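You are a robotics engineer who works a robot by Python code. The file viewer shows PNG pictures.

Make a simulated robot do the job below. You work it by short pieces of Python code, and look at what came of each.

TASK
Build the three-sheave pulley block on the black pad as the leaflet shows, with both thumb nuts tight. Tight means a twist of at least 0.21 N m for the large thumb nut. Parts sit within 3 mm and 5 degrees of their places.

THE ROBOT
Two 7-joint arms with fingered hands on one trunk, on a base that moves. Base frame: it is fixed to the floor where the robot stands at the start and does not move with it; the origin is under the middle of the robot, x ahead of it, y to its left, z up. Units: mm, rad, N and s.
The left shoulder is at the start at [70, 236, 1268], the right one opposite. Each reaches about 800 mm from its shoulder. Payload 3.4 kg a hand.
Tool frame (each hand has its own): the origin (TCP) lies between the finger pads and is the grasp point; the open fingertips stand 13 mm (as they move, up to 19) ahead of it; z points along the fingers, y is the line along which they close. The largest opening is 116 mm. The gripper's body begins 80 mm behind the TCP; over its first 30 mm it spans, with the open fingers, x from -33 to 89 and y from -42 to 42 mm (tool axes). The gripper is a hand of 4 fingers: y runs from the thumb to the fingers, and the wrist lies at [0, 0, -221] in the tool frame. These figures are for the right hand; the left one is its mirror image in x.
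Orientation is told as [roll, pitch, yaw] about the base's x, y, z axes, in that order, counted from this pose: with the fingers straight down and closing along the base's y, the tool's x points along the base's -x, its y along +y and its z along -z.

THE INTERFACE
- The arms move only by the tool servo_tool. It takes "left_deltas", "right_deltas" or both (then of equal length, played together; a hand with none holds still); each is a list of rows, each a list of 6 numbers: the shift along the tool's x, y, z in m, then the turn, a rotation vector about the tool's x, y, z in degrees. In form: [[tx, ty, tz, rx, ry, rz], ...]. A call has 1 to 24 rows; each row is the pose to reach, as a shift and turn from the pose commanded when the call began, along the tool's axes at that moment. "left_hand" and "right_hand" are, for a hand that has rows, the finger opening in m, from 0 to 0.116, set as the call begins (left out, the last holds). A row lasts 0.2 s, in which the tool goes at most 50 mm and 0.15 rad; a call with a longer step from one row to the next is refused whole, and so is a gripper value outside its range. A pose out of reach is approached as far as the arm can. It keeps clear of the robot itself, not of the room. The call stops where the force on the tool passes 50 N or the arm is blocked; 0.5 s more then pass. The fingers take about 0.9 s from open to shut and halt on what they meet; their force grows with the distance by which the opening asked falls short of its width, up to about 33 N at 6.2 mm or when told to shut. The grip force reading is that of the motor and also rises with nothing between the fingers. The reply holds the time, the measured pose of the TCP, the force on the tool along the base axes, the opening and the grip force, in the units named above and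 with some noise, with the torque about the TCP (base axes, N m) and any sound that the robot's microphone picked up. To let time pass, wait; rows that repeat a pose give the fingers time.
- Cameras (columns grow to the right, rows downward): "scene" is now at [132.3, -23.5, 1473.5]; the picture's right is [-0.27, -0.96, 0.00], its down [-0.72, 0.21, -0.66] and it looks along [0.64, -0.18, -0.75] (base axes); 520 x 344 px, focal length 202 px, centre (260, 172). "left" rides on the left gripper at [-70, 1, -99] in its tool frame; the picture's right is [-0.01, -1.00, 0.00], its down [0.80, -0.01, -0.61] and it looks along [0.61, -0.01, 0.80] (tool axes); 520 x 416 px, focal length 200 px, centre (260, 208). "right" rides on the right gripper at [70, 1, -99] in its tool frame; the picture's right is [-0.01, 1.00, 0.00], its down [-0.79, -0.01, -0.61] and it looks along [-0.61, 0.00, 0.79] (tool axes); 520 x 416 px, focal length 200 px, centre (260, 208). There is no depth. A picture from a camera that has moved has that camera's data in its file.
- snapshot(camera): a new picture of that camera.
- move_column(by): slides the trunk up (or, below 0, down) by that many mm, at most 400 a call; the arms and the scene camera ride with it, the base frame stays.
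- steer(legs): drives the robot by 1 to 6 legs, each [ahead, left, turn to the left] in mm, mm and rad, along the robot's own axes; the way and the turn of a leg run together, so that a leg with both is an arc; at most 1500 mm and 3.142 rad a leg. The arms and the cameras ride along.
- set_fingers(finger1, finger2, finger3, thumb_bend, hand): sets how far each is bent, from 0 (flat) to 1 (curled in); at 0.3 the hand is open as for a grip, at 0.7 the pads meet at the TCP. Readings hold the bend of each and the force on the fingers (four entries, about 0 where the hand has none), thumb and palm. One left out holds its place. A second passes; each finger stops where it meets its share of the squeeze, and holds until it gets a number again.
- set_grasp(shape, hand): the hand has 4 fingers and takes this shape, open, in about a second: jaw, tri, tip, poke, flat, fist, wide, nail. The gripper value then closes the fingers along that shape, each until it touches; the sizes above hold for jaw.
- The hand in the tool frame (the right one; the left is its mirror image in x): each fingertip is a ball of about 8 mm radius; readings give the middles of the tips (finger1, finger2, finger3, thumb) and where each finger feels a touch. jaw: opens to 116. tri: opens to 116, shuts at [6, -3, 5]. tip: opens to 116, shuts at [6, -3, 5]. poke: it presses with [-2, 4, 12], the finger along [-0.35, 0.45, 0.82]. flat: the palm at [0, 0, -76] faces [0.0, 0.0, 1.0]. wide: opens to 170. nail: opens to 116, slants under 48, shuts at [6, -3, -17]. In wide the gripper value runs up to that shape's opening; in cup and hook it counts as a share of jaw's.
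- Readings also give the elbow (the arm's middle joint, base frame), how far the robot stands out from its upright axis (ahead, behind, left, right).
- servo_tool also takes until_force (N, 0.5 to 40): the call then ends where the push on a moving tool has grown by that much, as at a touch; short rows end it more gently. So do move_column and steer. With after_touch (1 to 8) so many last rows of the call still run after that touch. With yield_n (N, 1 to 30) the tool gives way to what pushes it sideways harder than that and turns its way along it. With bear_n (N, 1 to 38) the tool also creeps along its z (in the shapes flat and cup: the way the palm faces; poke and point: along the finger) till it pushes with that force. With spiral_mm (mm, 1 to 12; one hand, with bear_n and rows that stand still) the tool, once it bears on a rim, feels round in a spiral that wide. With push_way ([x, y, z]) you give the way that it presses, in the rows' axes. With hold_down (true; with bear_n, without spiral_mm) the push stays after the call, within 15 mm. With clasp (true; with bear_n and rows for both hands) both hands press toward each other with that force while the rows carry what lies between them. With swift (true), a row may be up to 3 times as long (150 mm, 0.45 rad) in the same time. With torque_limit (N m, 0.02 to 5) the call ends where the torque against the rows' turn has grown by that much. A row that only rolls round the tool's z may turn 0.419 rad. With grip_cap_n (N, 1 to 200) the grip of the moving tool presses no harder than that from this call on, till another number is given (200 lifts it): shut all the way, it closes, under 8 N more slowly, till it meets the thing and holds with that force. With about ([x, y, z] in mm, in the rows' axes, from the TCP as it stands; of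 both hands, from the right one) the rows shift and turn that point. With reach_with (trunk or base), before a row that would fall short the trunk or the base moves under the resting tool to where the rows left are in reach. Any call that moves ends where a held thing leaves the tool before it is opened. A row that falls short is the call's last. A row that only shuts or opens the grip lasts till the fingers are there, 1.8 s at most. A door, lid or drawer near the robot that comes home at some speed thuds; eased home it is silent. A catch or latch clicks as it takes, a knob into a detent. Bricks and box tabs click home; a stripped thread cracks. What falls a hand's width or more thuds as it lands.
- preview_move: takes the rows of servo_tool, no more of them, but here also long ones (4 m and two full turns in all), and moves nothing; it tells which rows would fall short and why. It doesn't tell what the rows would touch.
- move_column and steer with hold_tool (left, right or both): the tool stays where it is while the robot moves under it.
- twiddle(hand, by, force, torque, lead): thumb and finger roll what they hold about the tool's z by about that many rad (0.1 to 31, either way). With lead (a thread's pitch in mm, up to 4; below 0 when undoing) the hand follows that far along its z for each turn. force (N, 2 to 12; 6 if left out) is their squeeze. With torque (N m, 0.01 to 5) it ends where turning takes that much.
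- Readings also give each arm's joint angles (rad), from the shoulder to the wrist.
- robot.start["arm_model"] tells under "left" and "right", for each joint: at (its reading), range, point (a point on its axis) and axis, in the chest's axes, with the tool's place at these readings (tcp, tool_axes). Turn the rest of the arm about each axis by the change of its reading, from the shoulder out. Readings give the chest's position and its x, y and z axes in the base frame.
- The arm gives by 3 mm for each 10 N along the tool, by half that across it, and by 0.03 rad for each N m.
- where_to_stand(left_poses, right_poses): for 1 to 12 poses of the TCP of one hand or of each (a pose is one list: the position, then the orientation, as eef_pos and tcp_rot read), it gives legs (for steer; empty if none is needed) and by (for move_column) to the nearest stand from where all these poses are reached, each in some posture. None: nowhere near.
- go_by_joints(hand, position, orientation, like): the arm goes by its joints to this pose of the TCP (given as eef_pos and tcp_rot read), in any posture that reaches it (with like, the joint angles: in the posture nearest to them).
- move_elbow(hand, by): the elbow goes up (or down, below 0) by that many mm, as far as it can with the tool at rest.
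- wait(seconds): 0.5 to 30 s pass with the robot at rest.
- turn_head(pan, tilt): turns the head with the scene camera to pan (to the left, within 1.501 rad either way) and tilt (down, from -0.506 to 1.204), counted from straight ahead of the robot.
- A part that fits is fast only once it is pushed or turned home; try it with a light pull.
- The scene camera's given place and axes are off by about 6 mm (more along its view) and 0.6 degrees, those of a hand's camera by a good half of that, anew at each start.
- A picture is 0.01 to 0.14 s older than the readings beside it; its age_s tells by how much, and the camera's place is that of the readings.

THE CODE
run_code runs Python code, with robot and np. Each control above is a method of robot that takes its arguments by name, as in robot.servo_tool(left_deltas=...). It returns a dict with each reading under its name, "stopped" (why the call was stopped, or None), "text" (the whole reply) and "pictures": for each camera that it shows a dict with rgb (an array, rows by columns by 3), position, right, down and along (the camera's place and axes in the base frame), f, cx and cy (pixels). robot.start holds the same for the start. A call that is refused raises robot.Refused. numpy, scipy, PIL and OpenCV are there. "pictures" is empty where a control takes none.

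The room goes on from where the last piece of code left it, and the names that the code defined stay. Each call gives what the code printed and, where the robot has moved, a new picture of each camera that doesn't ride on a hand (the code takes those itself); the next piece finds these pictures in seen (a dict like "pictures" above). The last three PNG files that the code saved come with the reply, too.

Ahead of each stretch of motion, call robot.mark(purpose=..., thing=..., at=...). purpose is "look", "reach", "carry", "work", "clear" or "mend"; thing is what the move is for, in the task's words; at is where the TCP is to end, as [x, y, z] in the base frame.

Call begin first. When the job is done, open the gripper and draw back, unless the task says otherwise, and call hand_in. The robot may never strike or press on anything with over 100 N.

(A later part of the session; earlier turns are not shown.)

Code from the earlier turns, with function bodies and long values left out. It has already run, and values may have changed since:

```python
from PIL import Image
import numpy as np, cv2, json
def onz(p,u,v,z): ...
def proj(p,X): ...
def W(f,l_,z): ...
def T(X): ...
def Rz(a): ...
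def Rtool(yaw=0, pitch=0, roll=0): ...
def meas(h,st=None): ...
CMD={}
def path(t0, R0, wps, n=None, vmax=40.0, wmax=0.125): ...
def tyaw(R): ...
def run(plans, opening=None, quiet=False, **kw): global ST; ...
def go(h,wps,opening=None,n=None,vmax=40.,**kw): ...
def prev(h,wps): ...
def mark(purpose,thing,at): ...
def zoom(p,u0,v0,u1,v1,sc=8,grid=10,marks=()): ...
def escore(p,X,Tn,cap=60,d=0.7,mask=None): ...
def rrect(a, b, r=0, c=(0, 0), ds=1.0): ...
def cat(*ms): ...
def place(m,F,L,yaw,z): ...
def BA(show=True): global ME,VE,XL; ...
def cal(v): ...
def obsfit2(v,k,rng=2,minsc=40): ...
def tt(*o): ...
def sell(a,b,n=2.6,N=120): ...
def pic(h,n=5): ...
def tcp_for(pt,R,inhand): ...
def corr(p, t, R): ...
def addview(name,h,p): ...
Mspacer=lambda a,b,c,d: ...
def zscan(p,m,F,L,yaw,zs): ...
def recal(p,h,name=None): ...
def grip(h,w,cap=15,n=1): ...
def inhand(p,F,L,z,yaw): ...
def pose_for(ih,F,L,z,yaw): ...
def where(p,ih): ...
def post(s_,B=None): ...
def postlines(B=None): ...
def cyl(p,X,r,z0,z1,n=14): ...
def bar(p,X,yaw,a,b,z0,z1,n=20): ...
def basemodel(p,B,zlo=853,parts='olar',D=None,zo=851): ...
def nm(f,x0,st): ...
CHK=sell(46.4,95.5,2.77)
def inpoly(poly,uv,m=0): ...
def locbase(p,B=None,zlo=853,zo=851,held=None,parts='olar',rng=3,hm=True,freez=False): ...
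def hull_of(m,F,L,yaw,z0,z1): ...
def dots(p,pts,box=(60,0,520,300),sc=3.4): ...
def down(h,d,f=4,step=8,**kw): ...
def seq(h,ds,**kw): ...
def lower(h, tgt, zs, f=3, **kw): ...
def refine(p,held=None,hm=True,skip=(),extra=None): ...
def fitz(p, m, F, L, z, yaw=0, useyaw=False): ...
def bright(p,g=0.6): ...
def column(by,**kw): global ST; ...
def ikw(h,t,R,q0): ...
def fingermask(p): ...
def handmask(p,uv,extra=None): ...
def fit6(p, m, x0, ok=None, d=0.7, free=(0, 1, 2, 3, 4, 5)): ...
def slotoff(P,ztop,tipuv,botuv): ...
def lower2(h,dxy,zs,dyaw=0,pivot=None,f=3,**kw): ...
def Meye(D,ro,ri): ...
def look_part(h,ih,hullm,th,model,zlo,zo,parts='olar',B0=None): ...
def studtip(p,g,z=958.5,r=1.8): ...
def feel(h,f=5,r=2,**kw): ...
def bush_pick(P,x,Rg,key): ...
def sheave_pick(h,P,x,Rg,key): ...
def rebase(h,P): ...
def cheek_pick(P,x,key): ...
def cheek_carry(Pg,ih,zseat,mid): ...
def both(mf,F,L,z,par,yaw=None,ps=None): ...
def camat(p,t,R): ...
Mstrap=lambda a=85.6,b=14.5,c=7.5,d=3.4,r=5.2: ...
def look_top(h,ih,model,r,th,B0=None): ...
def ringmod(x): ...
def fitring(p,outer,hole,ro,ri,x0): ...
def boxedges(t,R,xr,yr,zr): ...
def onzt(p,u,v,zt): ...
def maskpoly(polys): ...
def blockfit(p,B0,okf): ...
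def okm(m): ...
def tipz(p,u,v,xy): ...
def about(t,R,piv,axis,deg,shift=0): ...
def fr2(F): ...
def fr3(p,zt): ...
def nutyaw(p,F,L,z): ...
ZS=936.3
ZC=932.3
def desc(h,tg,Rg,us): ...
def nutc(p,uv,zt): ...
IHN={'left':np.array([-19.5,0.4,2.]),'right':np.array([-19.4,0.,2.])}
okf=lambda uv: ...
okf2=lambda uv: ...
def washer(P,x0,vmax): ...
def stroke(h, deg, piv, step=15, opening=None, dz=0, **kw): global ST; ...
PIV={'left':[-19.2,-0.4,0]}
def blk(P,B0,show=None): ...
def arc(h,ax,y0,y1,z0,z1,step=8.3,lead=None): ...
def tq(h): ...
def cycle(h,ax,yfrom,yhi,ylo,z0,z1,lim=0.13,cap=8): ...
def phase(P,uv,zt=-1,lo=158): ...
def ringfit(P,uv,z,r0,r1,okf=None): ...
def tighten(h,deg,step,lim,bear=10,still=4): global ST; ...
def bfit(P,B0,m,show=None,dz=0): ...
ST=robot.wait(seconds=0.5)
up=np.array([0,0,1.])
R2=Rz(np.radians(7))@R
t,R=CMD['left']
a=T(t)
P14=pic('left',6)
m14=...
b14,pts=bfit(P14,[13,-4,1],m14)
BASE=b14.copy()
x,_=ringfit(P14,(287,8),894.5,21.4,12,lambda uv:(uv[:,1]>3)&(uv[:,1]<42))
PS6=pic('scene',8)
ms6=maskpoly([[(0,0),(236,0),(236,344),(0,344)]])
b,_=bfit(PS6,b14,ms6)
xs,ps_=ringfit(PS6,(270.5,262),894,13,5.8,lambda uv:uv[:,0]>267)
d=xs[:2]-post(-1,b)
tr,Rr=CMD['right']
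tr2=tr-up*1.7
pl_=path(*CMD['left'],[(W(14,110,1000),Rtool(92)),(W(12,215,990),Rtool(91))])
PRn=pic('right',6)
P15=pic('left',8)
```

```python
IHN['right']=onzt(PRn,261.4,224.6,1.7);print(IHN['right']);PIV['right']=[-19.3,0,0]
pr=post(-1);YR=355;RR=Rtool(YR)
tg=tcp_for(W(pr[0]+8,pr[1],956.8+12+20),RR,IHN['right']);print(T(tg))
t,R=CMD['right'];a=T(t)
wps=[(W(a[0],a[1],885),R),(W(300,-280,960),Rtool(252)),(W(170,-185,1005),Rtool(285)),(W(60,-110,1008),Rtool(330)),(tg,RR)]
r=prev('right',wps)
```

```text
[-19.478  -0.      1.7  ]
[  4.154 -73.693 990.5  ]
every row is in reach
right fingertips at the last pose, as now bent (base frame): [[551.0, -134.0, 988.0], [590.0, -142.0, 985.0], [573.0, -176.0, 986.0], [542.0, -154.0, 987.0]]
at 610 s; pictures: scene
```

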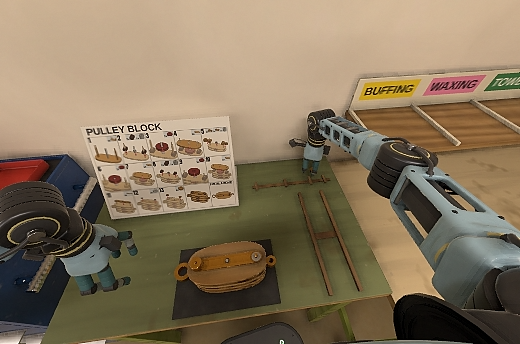

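```python
mark('carry','thumb nut',tcp_for(W(*pr,968),RR,IHN['right']))
ps=[(t+up*2,R),(t+up*7,R)]+path(t+up*7,R,wps)
run({'right':ps});print(ST['right_finger forces'],ST['right_fingertips'])
Q1=pic('right',10)
zoom(Q1,60,60,460,330,2.8,20).save('a.png');zoom(Q1,215,150,315,250,9).save('b.png')
```

```text
right T [  5.1 -72.9 989.6] rpy [-0.2  0.  -4.8] meas-cmd [ 0.9  0.7 -0.9] F [-0.1  0.1 -0.2] w 19.7 grip 5.9 q [ 1.34  0.57 -1.48  2.31 -1.74  1.68 -2.76] stop: None t 615.1
["right joints allow a turn about the tool's z of: [5.76, -0.175]"]
[0.1, 4.9, 5.0, 0.1, 0.0, 0.1] [[19.1, 8.5, 2.3], [-18.8, 19.2, 4.3], [-18.9, -18.9, 3.7], [17.8, -13.2, 3.9]]
at 615 s; pictures: scene, a.png, b.png
```

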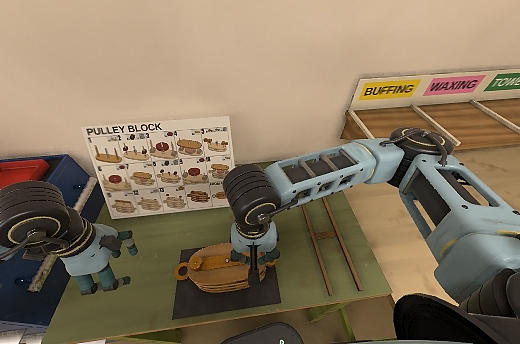

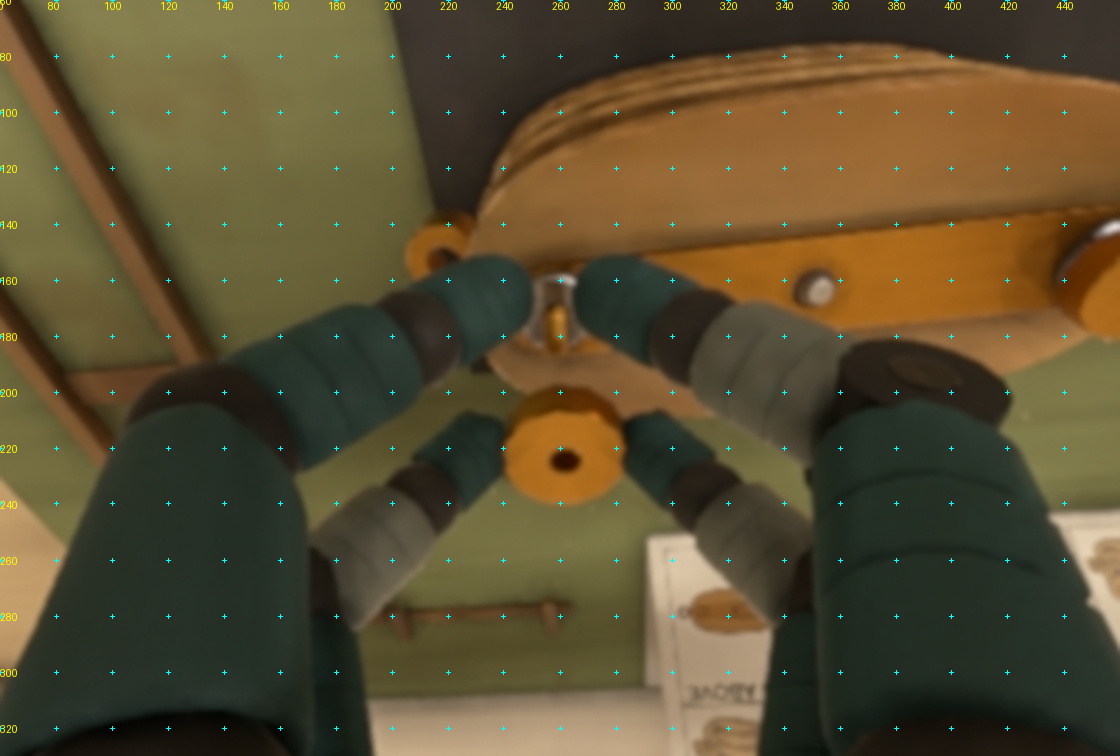

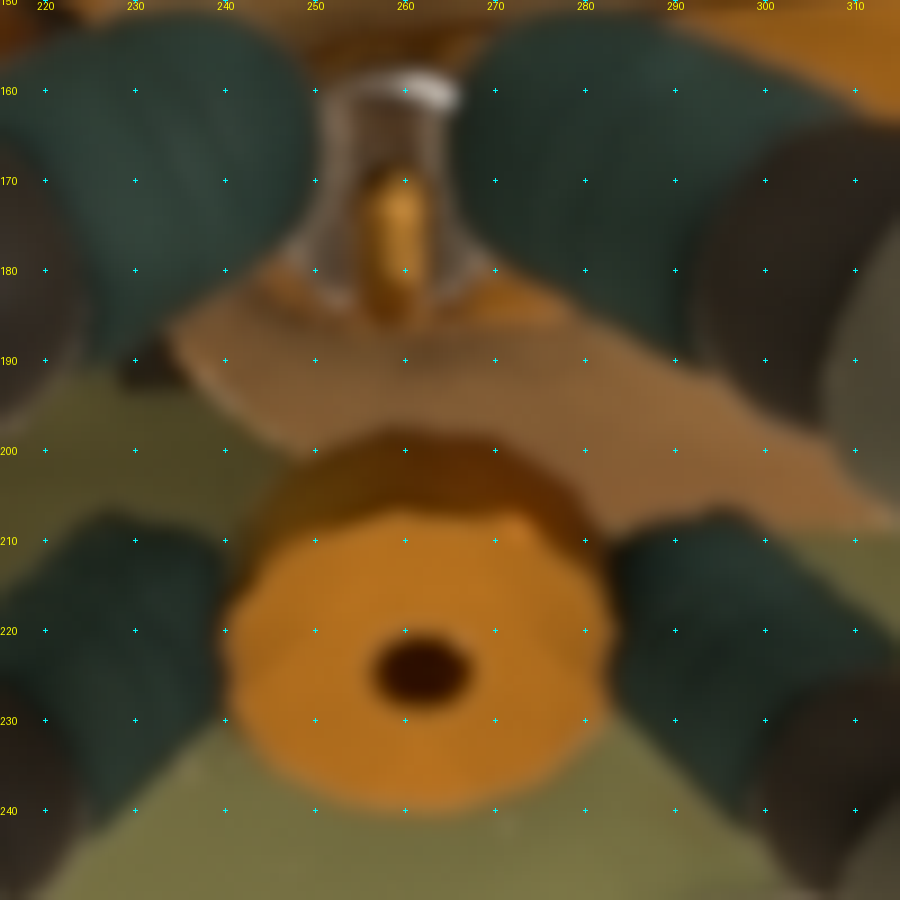

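```python
mR=maskpoly([[(0,416),(60,290),(100,195),(170,165),(225,147),(253,150),(253,180),(228,205),(245,193),(285,193),(290,200),(262,180),(262,148),(290,147),(330,163),(365,176),(425,188),(520,330),(520,416)]])
def bfit4(P,B0,m):
    def mod(b): return cat(place(CHK,*b[:3],ZC+b[3]),place(rrect(14.4,85.4,14.2,ds=2),*b[:3],ZS+b[3]))
    ok=okm(m)(proj(P,mod([*B0[:3],0])[0]))
    def f(b,d=.8): X_,Tn=mod(b);return -escore(P,X_[ok],Tn[ok],d=d)+0.05*b[3]**2
    b0=min(([B0[0]+a,B0[1]+c,B0[2],e] for a in(-3,-1.5,0,1.5,3) for c in(-3,-1.5,0,1.5,3) for e in(-1.5,0,1.5)),key=lambda b:f(b,1.))
    b,sc=nm(f,b0,[.5,.5,.4,.6]);b,sc=nm(f,b,[.3,.3,.2,.4]);print('block',b.round(2),round(sc),ok.sum(),post(1,b).round(2),post(-1,b).round(2))
    return b,mod(b)[0][ok]
c1,pts=bfit4(Q1,BASE,mR);dots(Q1,pts,box=(180,60,520,260),sc=4).save('a.png')
print('tip',[T(onz(Q1,258.3,183.7,z+c1[3])).round(2) for z in(955,956.8)],'washer',T(onz(Q1,258.3,171.3,940.5+c1[3])).round(2))
hN=onzt(Q1,261.8,224.8,1.7);print(hN,T(Q1['t']+Q1['R']@hN))
```

```text
block [12.75 -7.24  1.13  2.97] 33 181 [11.35 63.94] [ 14.16 -78.43]
tip [array([ 13.45, -75.07, 957.97]), array([ 12.4 , -74.95, 959.77])] washer [ 11.24 -74.99 943.47]
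[-19.649   0.247   1.7  ] [ 24.553 -73.713 988.636]
at 615 s; pictures: a.png
```

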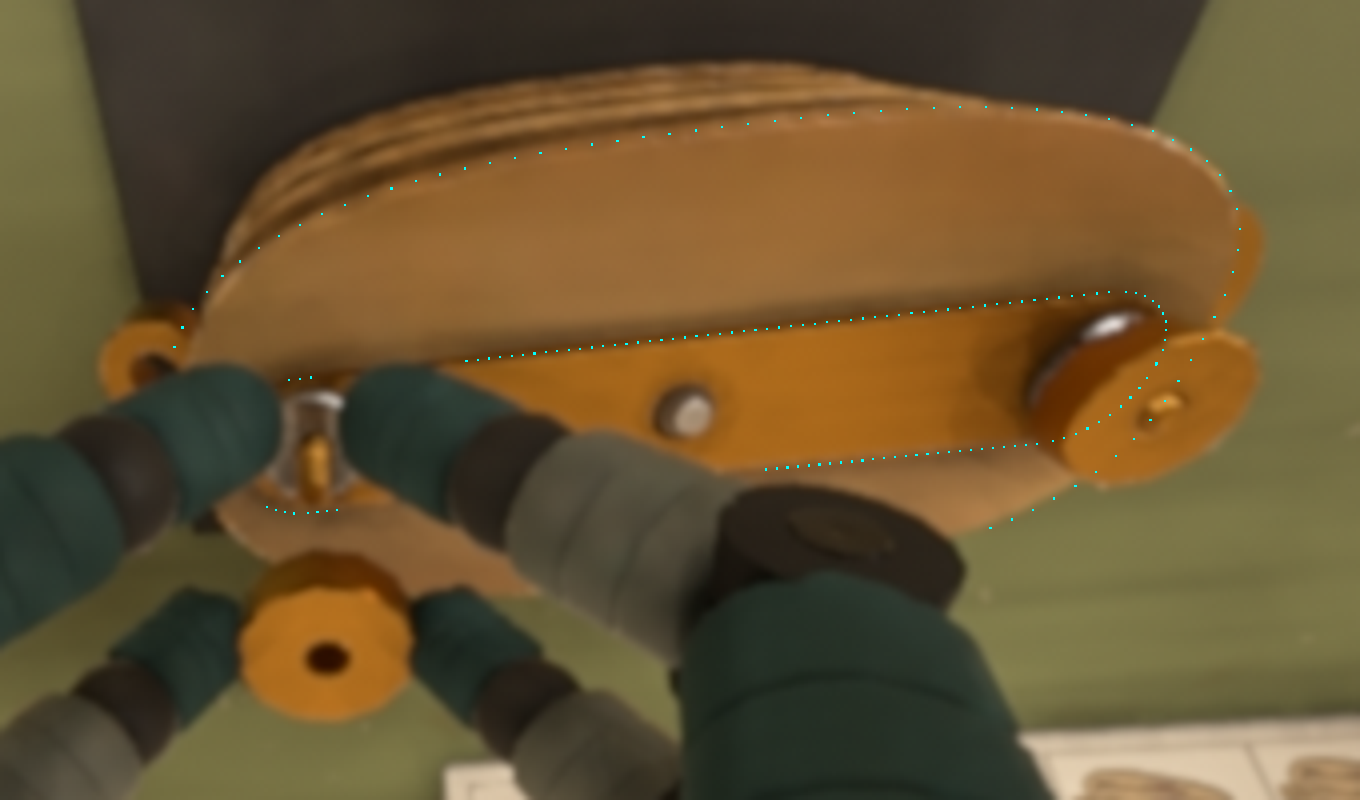

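```python
for dz in(-1,0,1):
    s=T(onz(Q1,258.3,183.7,956.8+dz));w=T(onz(Q1,258.3,172.5,940.5+dz));ax=T(onz(Q1,353,163.6,941+dz));l=T(onz(Q1,469.5,162.8,956.8+dz))
    print(dz,s.round(2),w.round(2),ax.round(2),l.round(2),np.linalg.norm((ax-s)[:2]).round(2),np.linalg.norm((l-s)[:2]).round(2))
zoom(Q1,335,145,385,185,14).save('a.png');zoom(Q1,430,130,510,190,10).save('b.png')
```

```text
-1 [ 14.72 -75.21 955.8 ] [ 14.28 -75.32 939.5 ] [ 13.11  -3.81 940.  ] [ 11.54  65.72 955.8 ] 71.42 140.97
0 [ 14.14 -75.14 956.8 ] [ 13.76 -75.26 940.5 ] [ 12.61  -4.26 941.  ] [ 10.99  64.65 956.8 ] 70.9 139.83
1 [ 13.55 -75.08 957.8 ] [ 13.25 -75.2  941.5 ] [ 12.1   -4.72 942.  ] [ 10.43  63.58 957.8 ] 70.38 138.7
at 615 s; pictures: a.png, b.png
```

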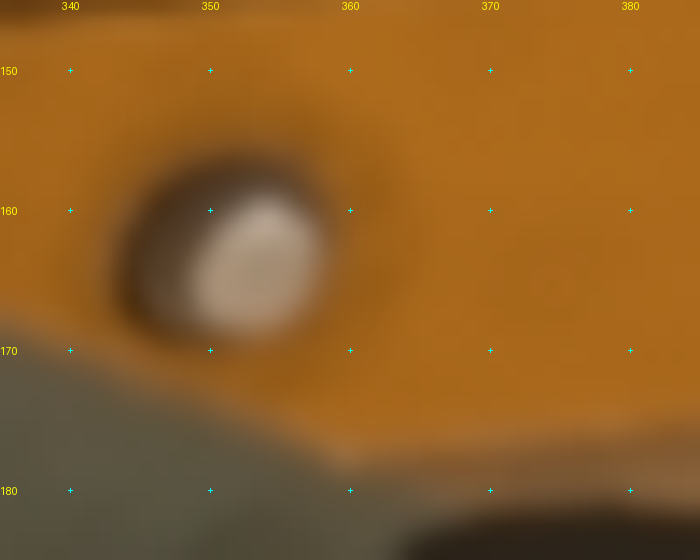

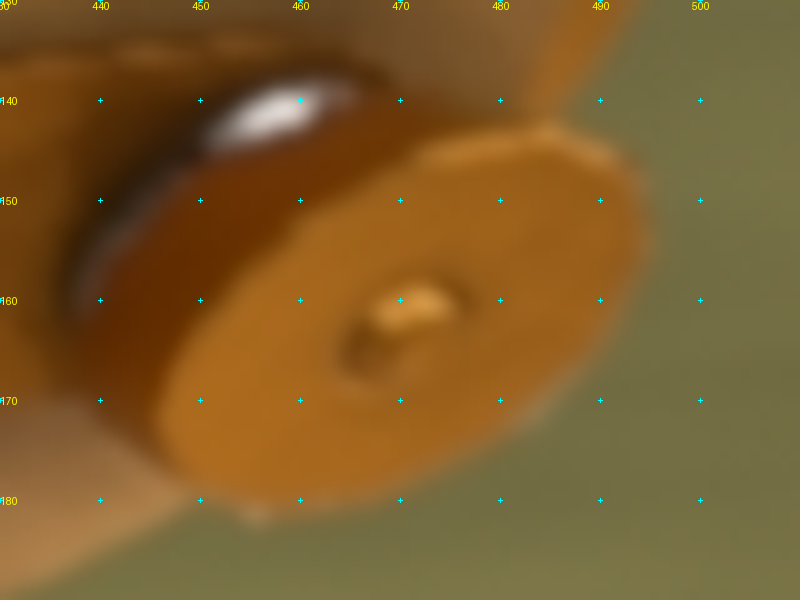

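```python
seq('right',[(-2,-.3,-2),(-6,-.9,-7),(-9.3,-1.3,-13),(-10.1,-1.4,-17)])
Q2=pic('right',10)
zoom(Q2,215,150,315,250,9).save('b.png');zoom(Q2,330,150,520,215,7).save('a.png');print(T(Q2['t']))
```

```text
right T [ -6.5 -74.2 972.4] rpy [-0.2  0.  -4.8] meas-cmd [-0.5  0.9 -1.1] F [ 0.1 -0.1 -0.6] w 19.7 grip 6.0 q [ 1.31  0.57 -1.53  2.33 -1.8   1.65 -2.74] stop: None t 616.2
["right joints allow a turn about the tool's z of: [5.76, -0.175]"]
[ -5.553 -73.872 973.202]
at 616 s; pictures: scene, b.png, a.png
```

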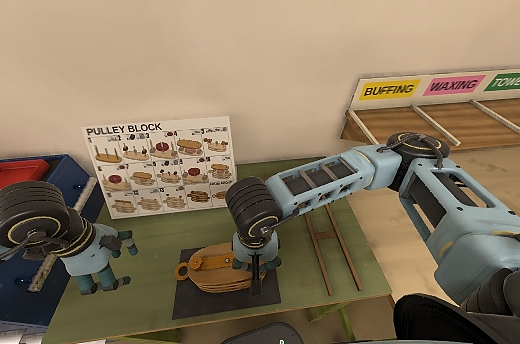

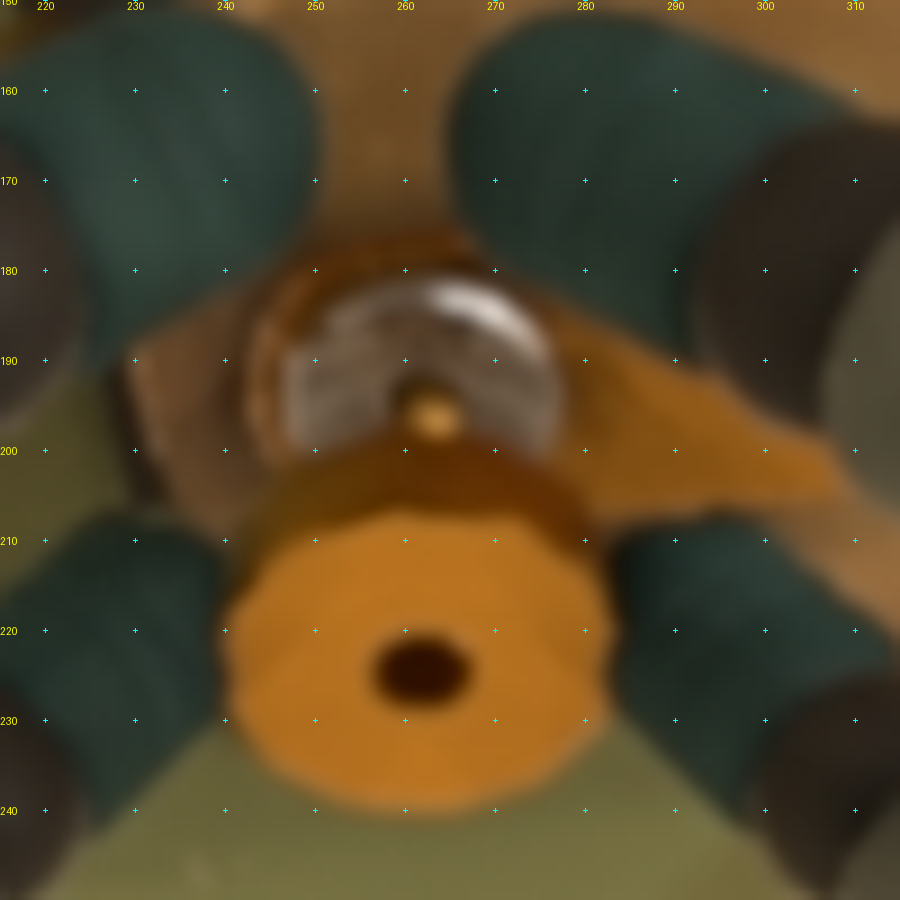

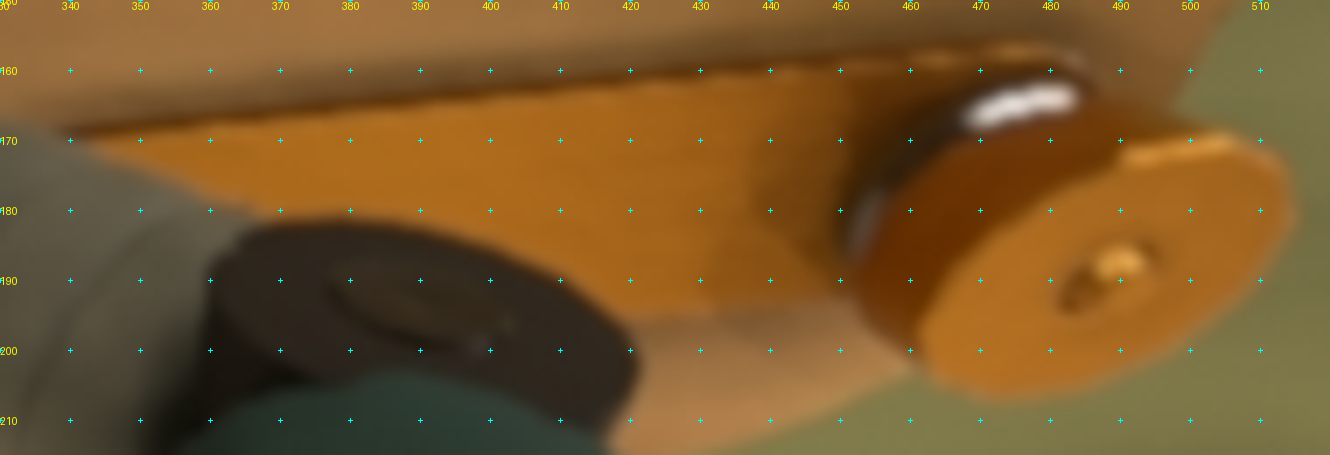

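```python
hN=onzt(Q2,261.8,224.8,1.7);N2=T(Q2['t']+Q2['R']@hN);print(N2)
for dz in(-1,0,1):
    print(dz,T(onz(Q2,262.1,195.6,940.5+dz)).round(2),'near edge',T(onz(Q2,262,180.5,939+dz)).round(2),'| Q1',T(onz(Q1,258.3,157.8,939+dz)).round(2),'left nut',T(onz(Q2,488.2,188.3,953+dz)).round(2),T(onz(Q1,470.3,162.5,953+dz)).round(2))
```

```text
[ 14.059 -75.256 971.528]
-1 [ 14.11 -74.93 939.5 ] near edge [  2.29 -73.99 938.  ] | Q1 [  2.92 -74.22 938.  ] left nut [ 13.04  71.11 952.  ] [ 13.49  70.22 952.  ]
0 [ 13.44 -74.88 940.5 ] near edge [  1.72 -73.94 939.  ] | Q1 [  2.5  -74.17 939.  ] left nut [ 12.3   69.85 953.  ] [ 12.93  69.14 953.  ]
1 [ 12.78 -74.83 941.5 ] near edge [  1.15 -73.9  940.  ] | Q1 [  2.07 -74.12 940.  ] left nut [ 11.57  68.59 954.  ] [ 12.37  68.07 954.  ]
at 616 s; pictures: none, as the robot has not moved
```

```python
lower2('right',[-.5,.3],[1,2.5,4,5.5,7,8.5,10,11.5,13,14,15,16],f=2.5)
Q3=pic('right',6);print(ST['right_fingertips'],ST['right_finger forces'],T(Q3['t']))
zoom(Q3,215,160,315,260,9).save('b.png')
```

```text
right T [ -5.  -74.  959.7] rpy [-0.2  0.  -4.8] meas-cmd [0. 0. 0.] F [ 0.7  0.3 -0.8] w 19.7 grip 6.3 q [ 1.29  0.57 -1.56  2.32 -1.84  1.63 -2.74] stop: stopped in row 11 (right hand): the force on the tool changed by as much as was asked; the commanded pose now lies on the row's line, as far along as the tool got t 618.8
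["right joints allow a turn about the tool's z of: [5.934, -0.175]", "stopped in row 11 (right hand): the force on the tool changed by as much as was asked; the commanded pose now lies on the row's line, as far along as the tool got"]
[[19.1, 8.5, 2.3], [-18.8, 19.2, 4.3], [-18.9, -18.9, 3.7], [17.8, -13.2, 3.9]] [0.0, 5.4, 4.9, 0.0, 0.0, 0.0] [ -5.402 -75.434 960.119]
at 619 s; pictures: scene, b.png
```

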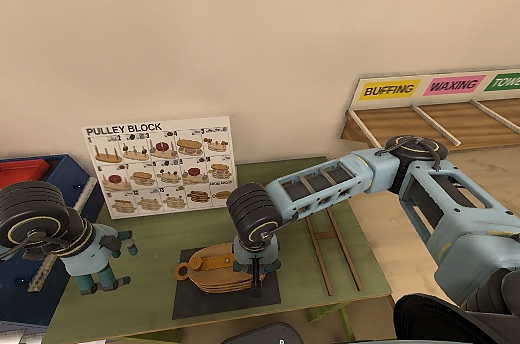

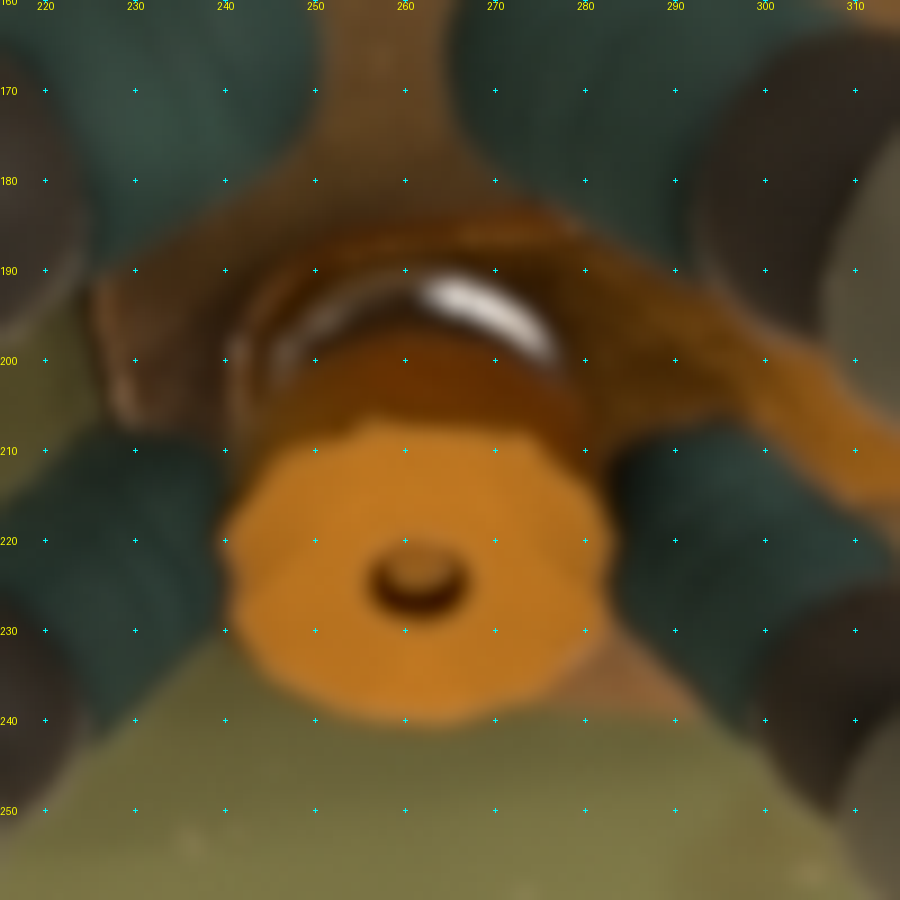

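```python
t,R=meas('right');print('axis',T(t+R@np.array(PIV['right'])))
mark('work','thumb nut',t)
stroke('right',190,PIV['right'],step=8.4,bear_n=2,torque_limit=0.13)
if not ST['stopped']:
    stroke('right',130,PIV['right'],step=8.4,dz=0.3,torque_limit=0.13)
Q4=pic('right',6);print(T(Q4['t']),tq('right'))
zoom(Q4,215,160,315,260,9).save('b.png')
```

```text
axis [ 14.276 -75.579 959.7  ]
right T [ 31.7 -80.5 958.6] rpy [  0.1  -0.5 165. ] meas-cmd [0. 0. 0.] F [-2.9  0.2  3.1] w 19.9 grip 6.1 q [ 1.    0.58 -1.27  2.23 -1.97  1.82  0.36] stop: None t 624.2
axis [ 13.1 -75.5 958.8] torque [0.01, 0.05, 0.02] [0.0, 5.4, 5.8, 0.0, 0.0, 0.1] [[19.1, 8.5, 2.3], [-19.0, 18.2, 4.2], [-18.9, -18.9, 3.7], [17.8, -13.2, 3.9]]
["right joints allow a turn about the tool's z of: [2.618, -3.491]"]
right T [ -2.9 -87.3 956.6] rpy [-0.   0.1 34.9] meas-cmd [-0.1 -0.8 -2. ] F [-0.5  1.3  3.3] w 19.9 grip 6.1 q [ 1.03  0.61 -1.35  2.35 -1.96  1.8   2.75] stop: None t 628.1
axis [ 13.  -76.3 956.6] torque [0.06, -0.04, 0.05] [0.0, 6.0, 5.1, 0.0, 0.0, 0.1] [[19.1, 8.5, 2.3], [-20.2, 19.5, 3.7], [-19.2, -19.0, 3.7], [17.8, -13.2, 3.9]]
["right joints allow a turn about the tool's z of: [0.349, -5.76]"]
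[ -2.747 -87.982 957.531] [0.045 0.022 0.024]
at 629 s; pictures: scene, b.png
```

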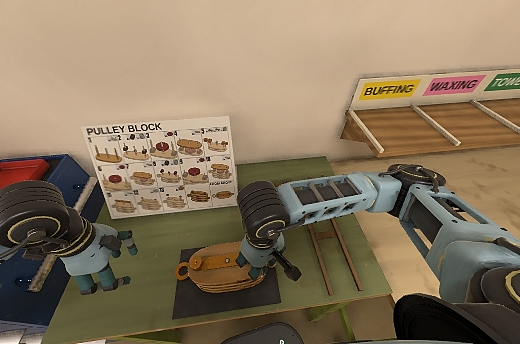

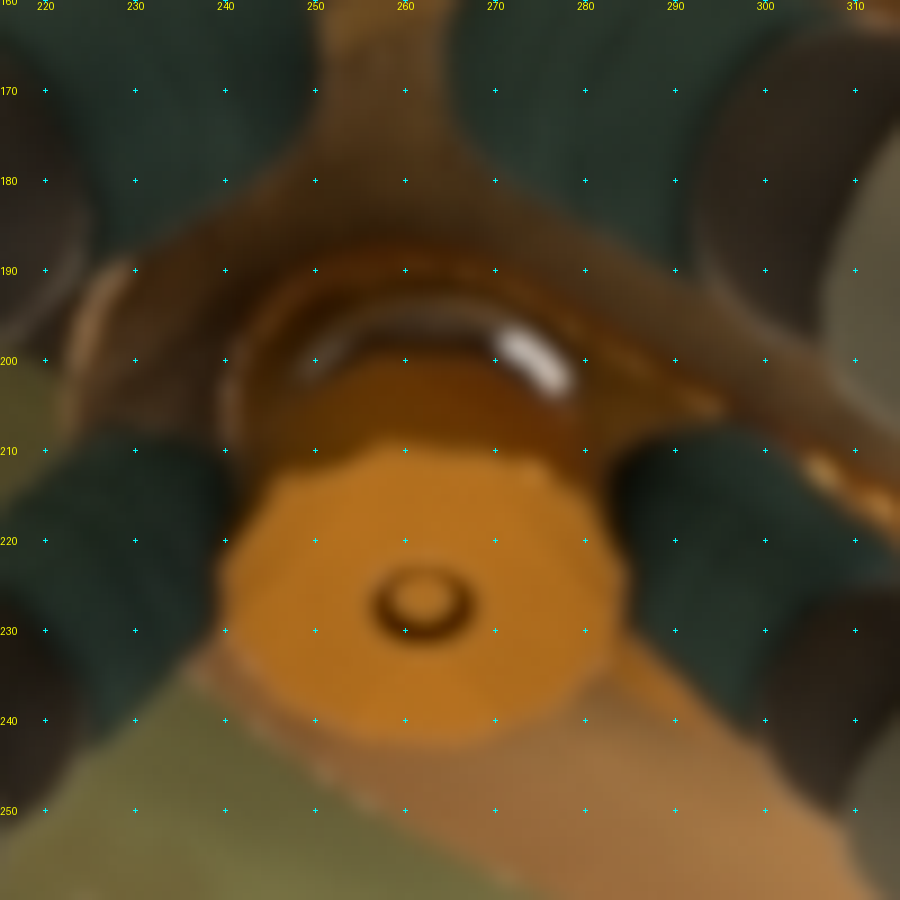

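```python
t,R=CMD['right'];print(T(t+R@np.array(PIV['right'])),tyaw(R))
AXR=[13.1,-75.4];ims=[];z=958.4;y=35
for k in range(2):
    ok=cycle('right',AXR,y,362,32,z,z-1.05,lim=.12,cap=7);z-=1.05;y=32
    Q4=pic('right',6);ims.append(zoom(Q4,220,180,305,255,8));print(T(Q4['t']))
    if not ok: break
Image.fromarray(np.hstack([np.array(i) for i in ims])).save('a.png')
```

```text
[ 13.08  -75.464 958.454] [ 0.314  0.339 34.956]
grip [0.0, 5.2, 4.9, 0.0, 0.0, 0.1] [0.0, -0.2, -1.9]
right T [ -1.3 -86.6 955.7] rpy [-0.2 -0.3 32. ] meas-cmd [ 2.  -1.  -1.6] F [-2.4  0.6  0.7] w 21.3 grip 7.2 q [ 1.03  0.6  -1.35  2.35 -1.97  1.8   2.81] stop: None t 649.7
[ 0.008 -0.017  0.076] [[19.2, 8.6, 1.3], [-18.5, 19.0, 3.6], [-19.2, -17.6, 4.1], [18.2, -11.5, 1.6]] [0.1, 6.1, 5.0, 0.0, 0.1, 0.1]
[ -1.102 -86.04  956.14 ]
grip [0.0, 5.8, 4.9, 0.1, 0.0, 0.1] [0.8, 1.5, -1.2]
right T [ -3.3 -87.7 954.8] rpy [-0.2  0.  32.3] meas-cmd [-0.1 -2.1 -1.5] F [-2.4  0.8 -0.3] w 21.3 grip 7.2 q [ 1.02  0.6  -1.35  2.34 -1.98  1.81  2.8 ] stop: None t 670.2
[0.021 0.004 0.022] [[18.4, 8.7, 0.6], [-18.5, 18.4, 4.5], [-19.2, -18.0, 4.2], [18.4, -12.7, 1.6]] [0.0, 6.4, 4.5, 0.0, 0.0, 0.0]
[ -2.288 -85.878 956.007]
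at 670 s; pictures: scene, a.png
```

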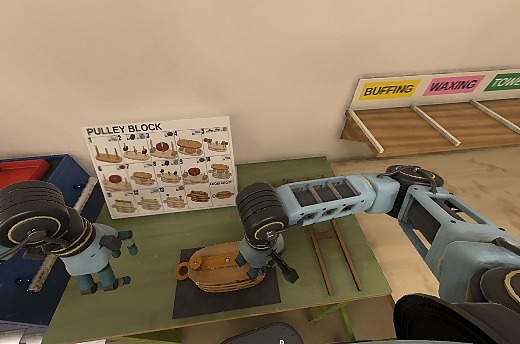

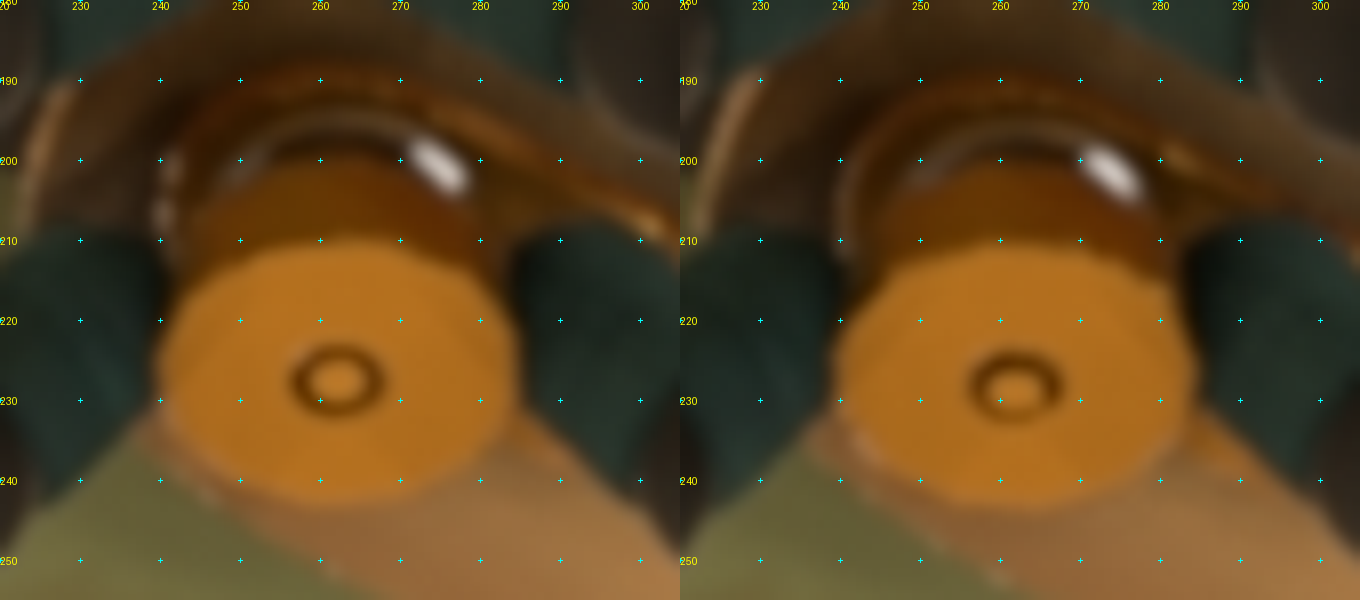

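```python
ims=[];z=956.6
for k in range(2):
    ok=cycle('right',AXR,32,362,32,z,z-0.9,lim=.11,cap=7);z-=0.8
    Q4=pic('right',6);ims.append(zoom(Q4,220,180,305,255,8));print(T(Q4['t']))
    if not ok: break
Image.fromarray(np.hstack([np.array(i) for i in ims])).save('a.png')
```

```text
grip [0.0, 5.5, 5.3, 0.0, 0.0, 0.1] [0.4, 0.9, -0.4]
right T [ -2.4 -87.  955.4] rpy [-0.3  0.1 32.3] meas-cmd [ 0.8 -1.4 -0.3] F [-1.  -0.8 -2.1] w 21.2 grip 7.3 q [ 1.03  0.6  -1.36  2.34 -1.98  1.8   2.8 ] stop: None t 690.8
[-0.012  0.     0.033] [[18.7, 10.0, 1.0], [-19.6, 19.3, 4.6], [-19.4, -19.2, 4.0], [17.2, -13.3, 2.5]] [0.0, 5.2, 5.5, 0.1, 0.1, 0.0]
[ -2.157 -85.521 955.471]
grip [0.0, 5.8, 5.4, 0.0, 0.0, 0.0] [0.9, 0.6, -1.4]
right T [ -3.3 -85.6 953. ] rpy [-0.3 -0.2 32. ] meas-cmd [-0.1  0.1 -1.9] F [-0.5 -0.7  0.3] w 16.8 grip 0.0 q [ 1.03  0.6  -1.37  2.34 -1.98  1.79  2.81] stop: None t 711.9
[-0.001  0.026  0.017] [[19.2, 11.2, 2.4], [-19.0, 12.8, 3.5], [-19.4, -13.3, 4.1], [18.0, -15.0, 3.1]] [0.1, 0.2, 0.2, 0.1, 0.0, 0.0]
[ -2.336 -86.538 953.517]
at 712 s; pictures: scene, a.png
```

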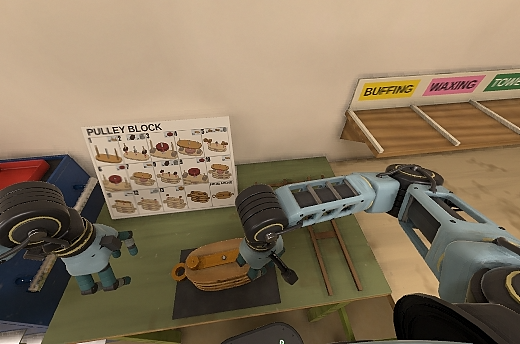

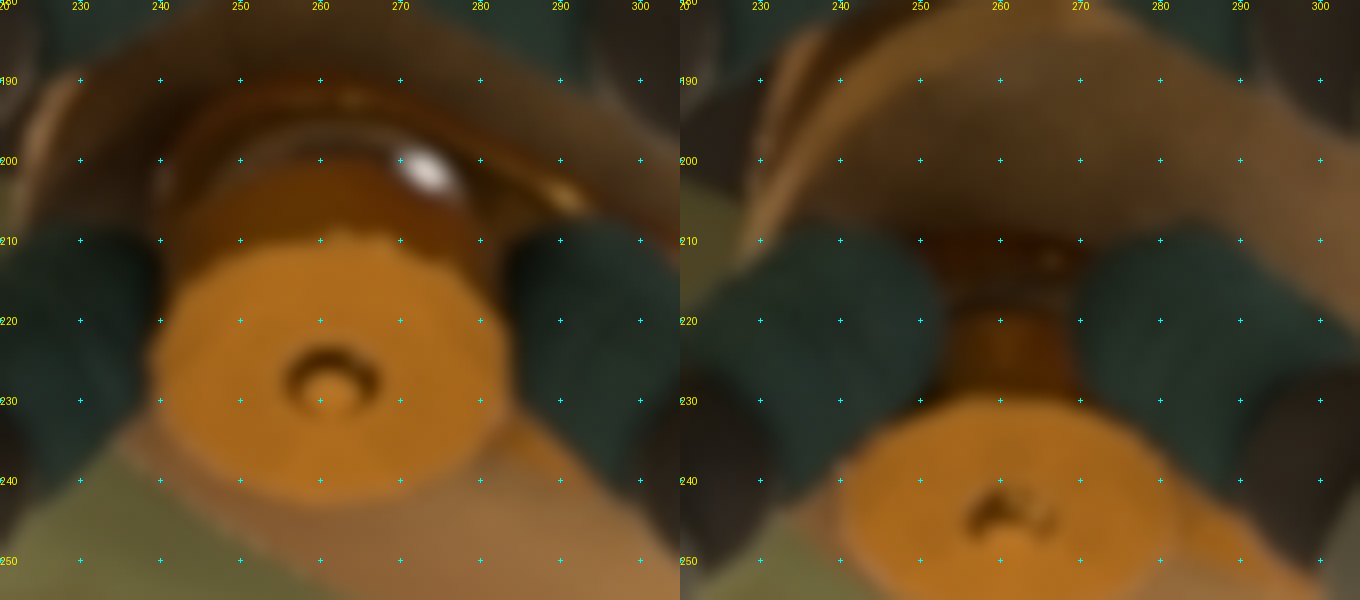

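```python
PS7=pic('scene',8);zoom(PS7,150,210,310,340,7,10).save('c.png')
zoom(Q4,120,60,480,330,3.2,20).save('a.png')
P16=pic('left',8);zoom(P16,190,190,330,330,7).save('b.png')
ms7=maskpoly([[(236,0),(520,0),(520,344),(236,344)]])
print(T(onz(Q4,261.3,245.5,953.3)),T(onz(PS7,195.5,263.5,953)))
```

```text
[ 28.934 -67.208 953.3  ] [ 12.369  67.063 953.   ]
at 712 s; pictures: c.png, a.png, b.png
```

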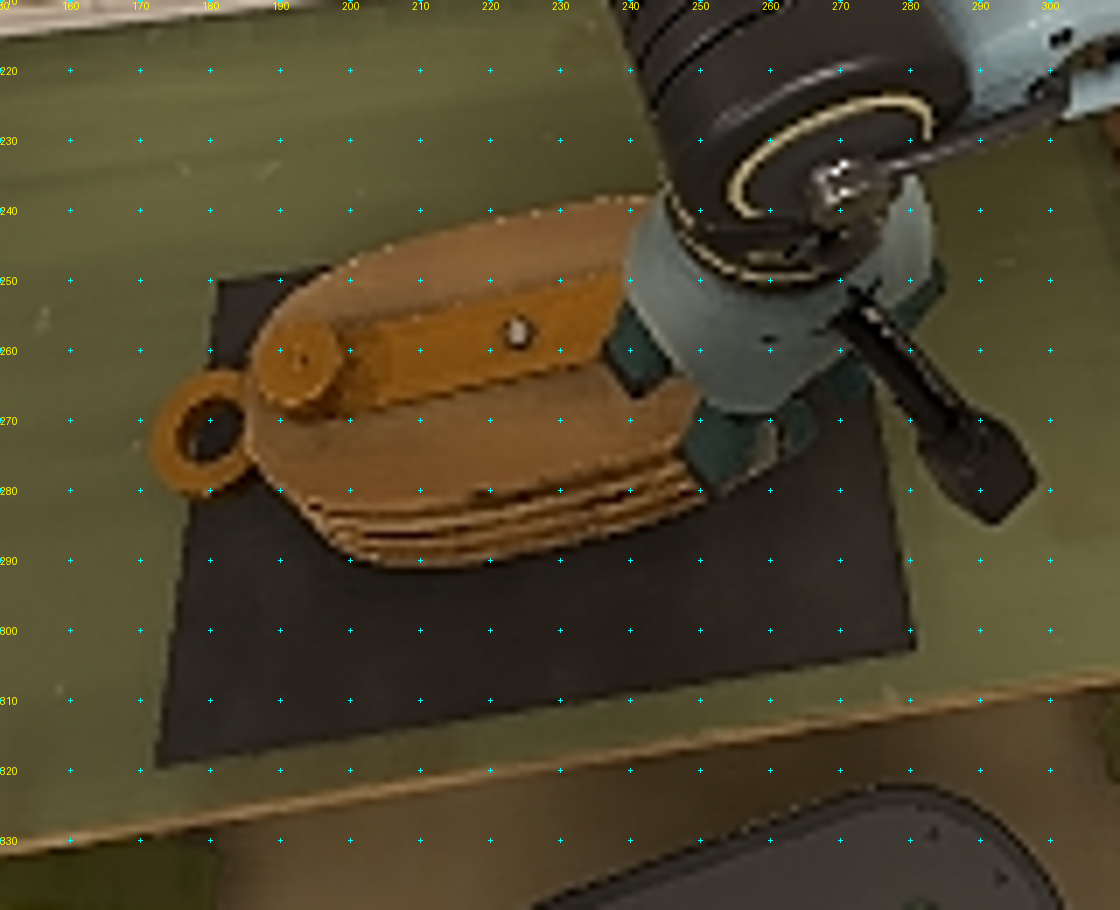

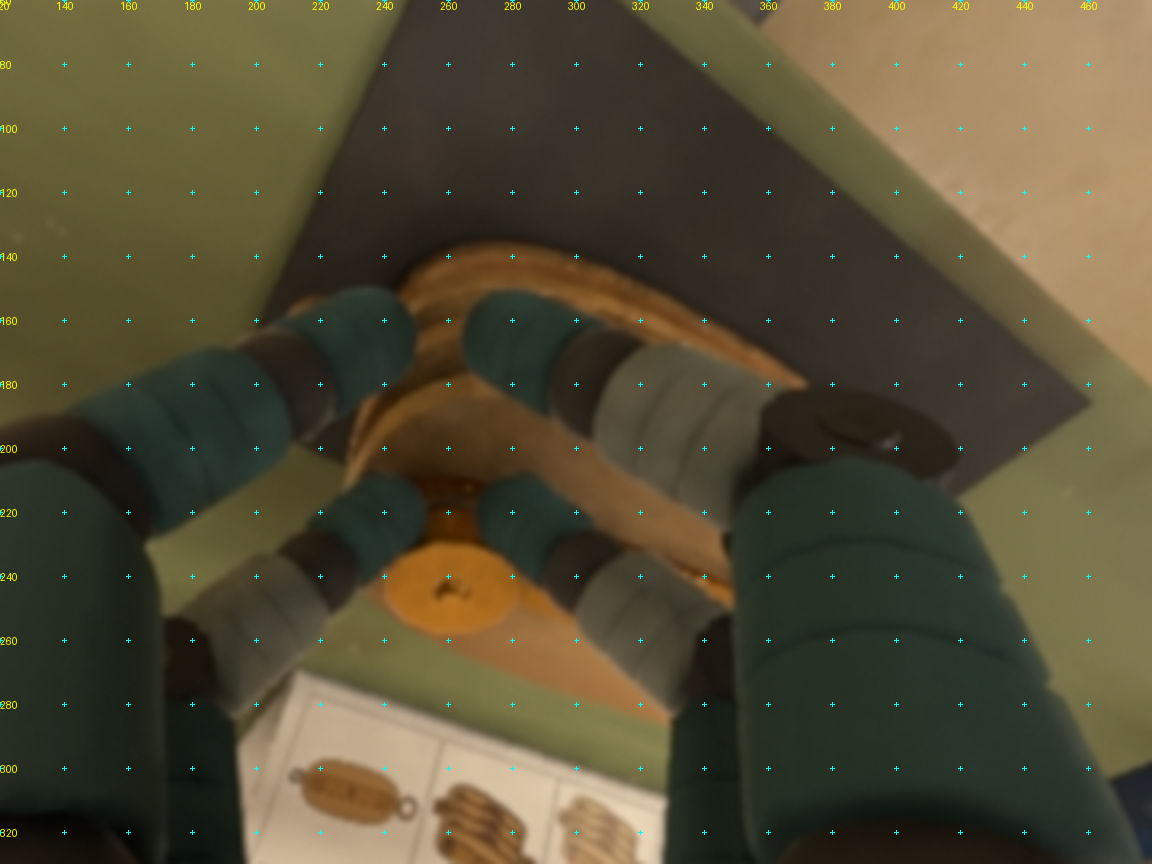

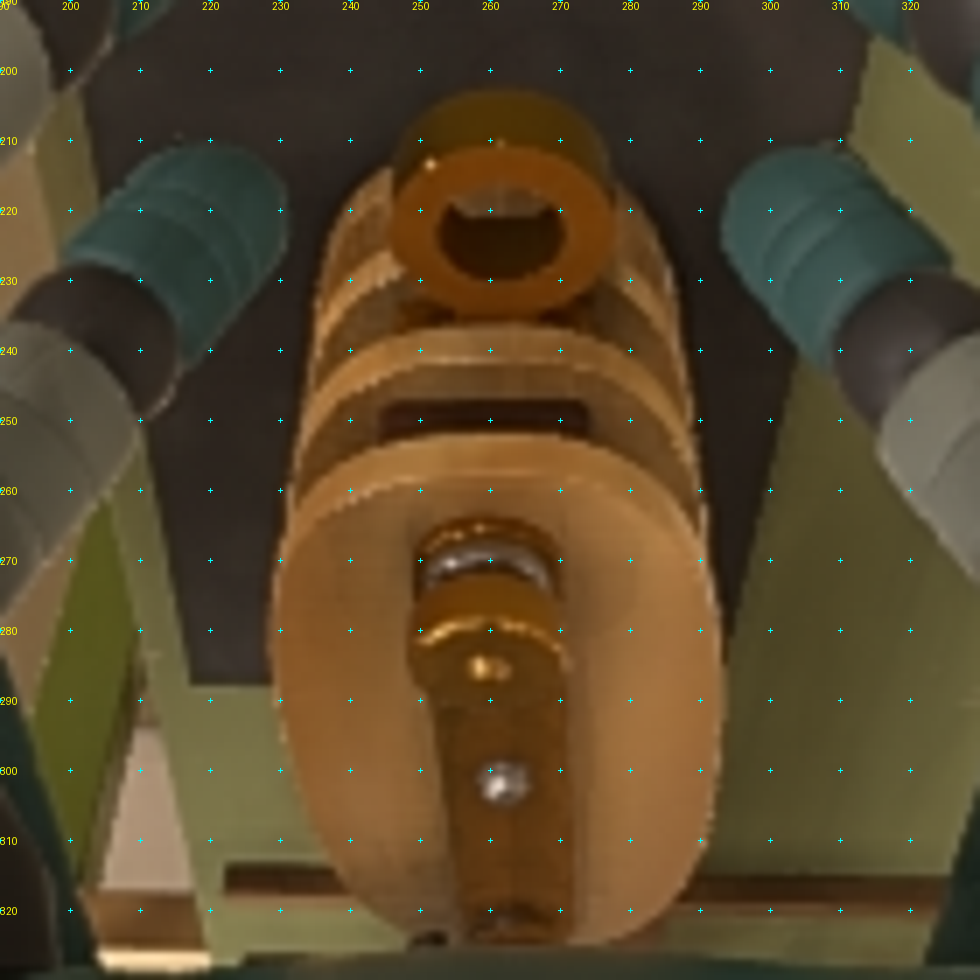

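```python
m16=maskpoly([[(0,322),(520,322),(520,416),(0,416)],[(0,200),(222,200),(222,322),(0,322)],[(300,200),(520,200),(520,322),(300,322)],[(246,268),(274,268),(274,293),(246,293)]])
b16,pts=bfit(P16,[23,3.5,5],m16);dots(P16,pts,box=(200,220,320,335),sc=8).save('b.png')
b7s,pts=bfit(PS7,[23,3.5,5],ms7);dots(PS7,pts,box=(160,225,300,325),sc=8).save('c.png')
print(T(onz(PS7,193.4,261.2,954)),T(onz(PS7,223.8,257.3,941)),T(onz(P16,260,285.5,954)),T(onz(P16,261.7,301.7,941)))
c=np.array(CHK[0]);c=c[(c[:,0]>0)&(c[:,1]>20)];print(c[np.argsort(c[:,1])].round(1).tolist())
print(nutyaw(Q4,28.9,-67.2,953.3),T(meas('right')[0]),T(Q4['t']),T(CMD['right'][0]))
print(T(meas('left')[0]),T(P16['t']),T(CMD['left'][0]))
```

```text
block [21.81  7.02  4.49] 43 202 [16.2 78. ] [ 27.4 -64. ]
block [20.6   2.49  3.69] 42 197 [16.  73.5] [ 25.2 -68.6]
[ 17.912  72.123 954.   ] [ 22.318   2.898 941.   ] [ 17.092  73.535 954.   ] [ 21.21   10.302 941.   ]
[[46.1, 22.1], [45.9, 26.1], [45.7, 30.1], [45.4, 34.1], [45.0, 38.1], [44.6, 42.1], [44.1, 46.1], [43.4, 50.1], [42.7, 54.0], [41.8, 57.9], [40.8, 61.8], [39.6, 65.7], [38.3, 69.5], [36.7, 73.2], [34.9, 76.7], [32.8, 80.2], [30.5, 83.4], [27.8, 86.4], [24.8, 89.1], [21.4, 91.3], [17.8, 93.0], [14.0, 94.2], [10.0, 95.0], [6.0, 95.4], [2.0, 95.5]]
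(array([ 28.53, -67.69,  13.7 ,   1.75]), np.float64(41.30360794067383)) [ -3.328 -85.562 953.   ] [ -2.336 -86.538 953.517] [ -3.267 -85.627 954.9  ]
[ 13.888 218.063 989.   ] [ 15.326 218.826 988.014] [ 12. 215. 990.]
at 712 s; pictures: b.png, c.png
```

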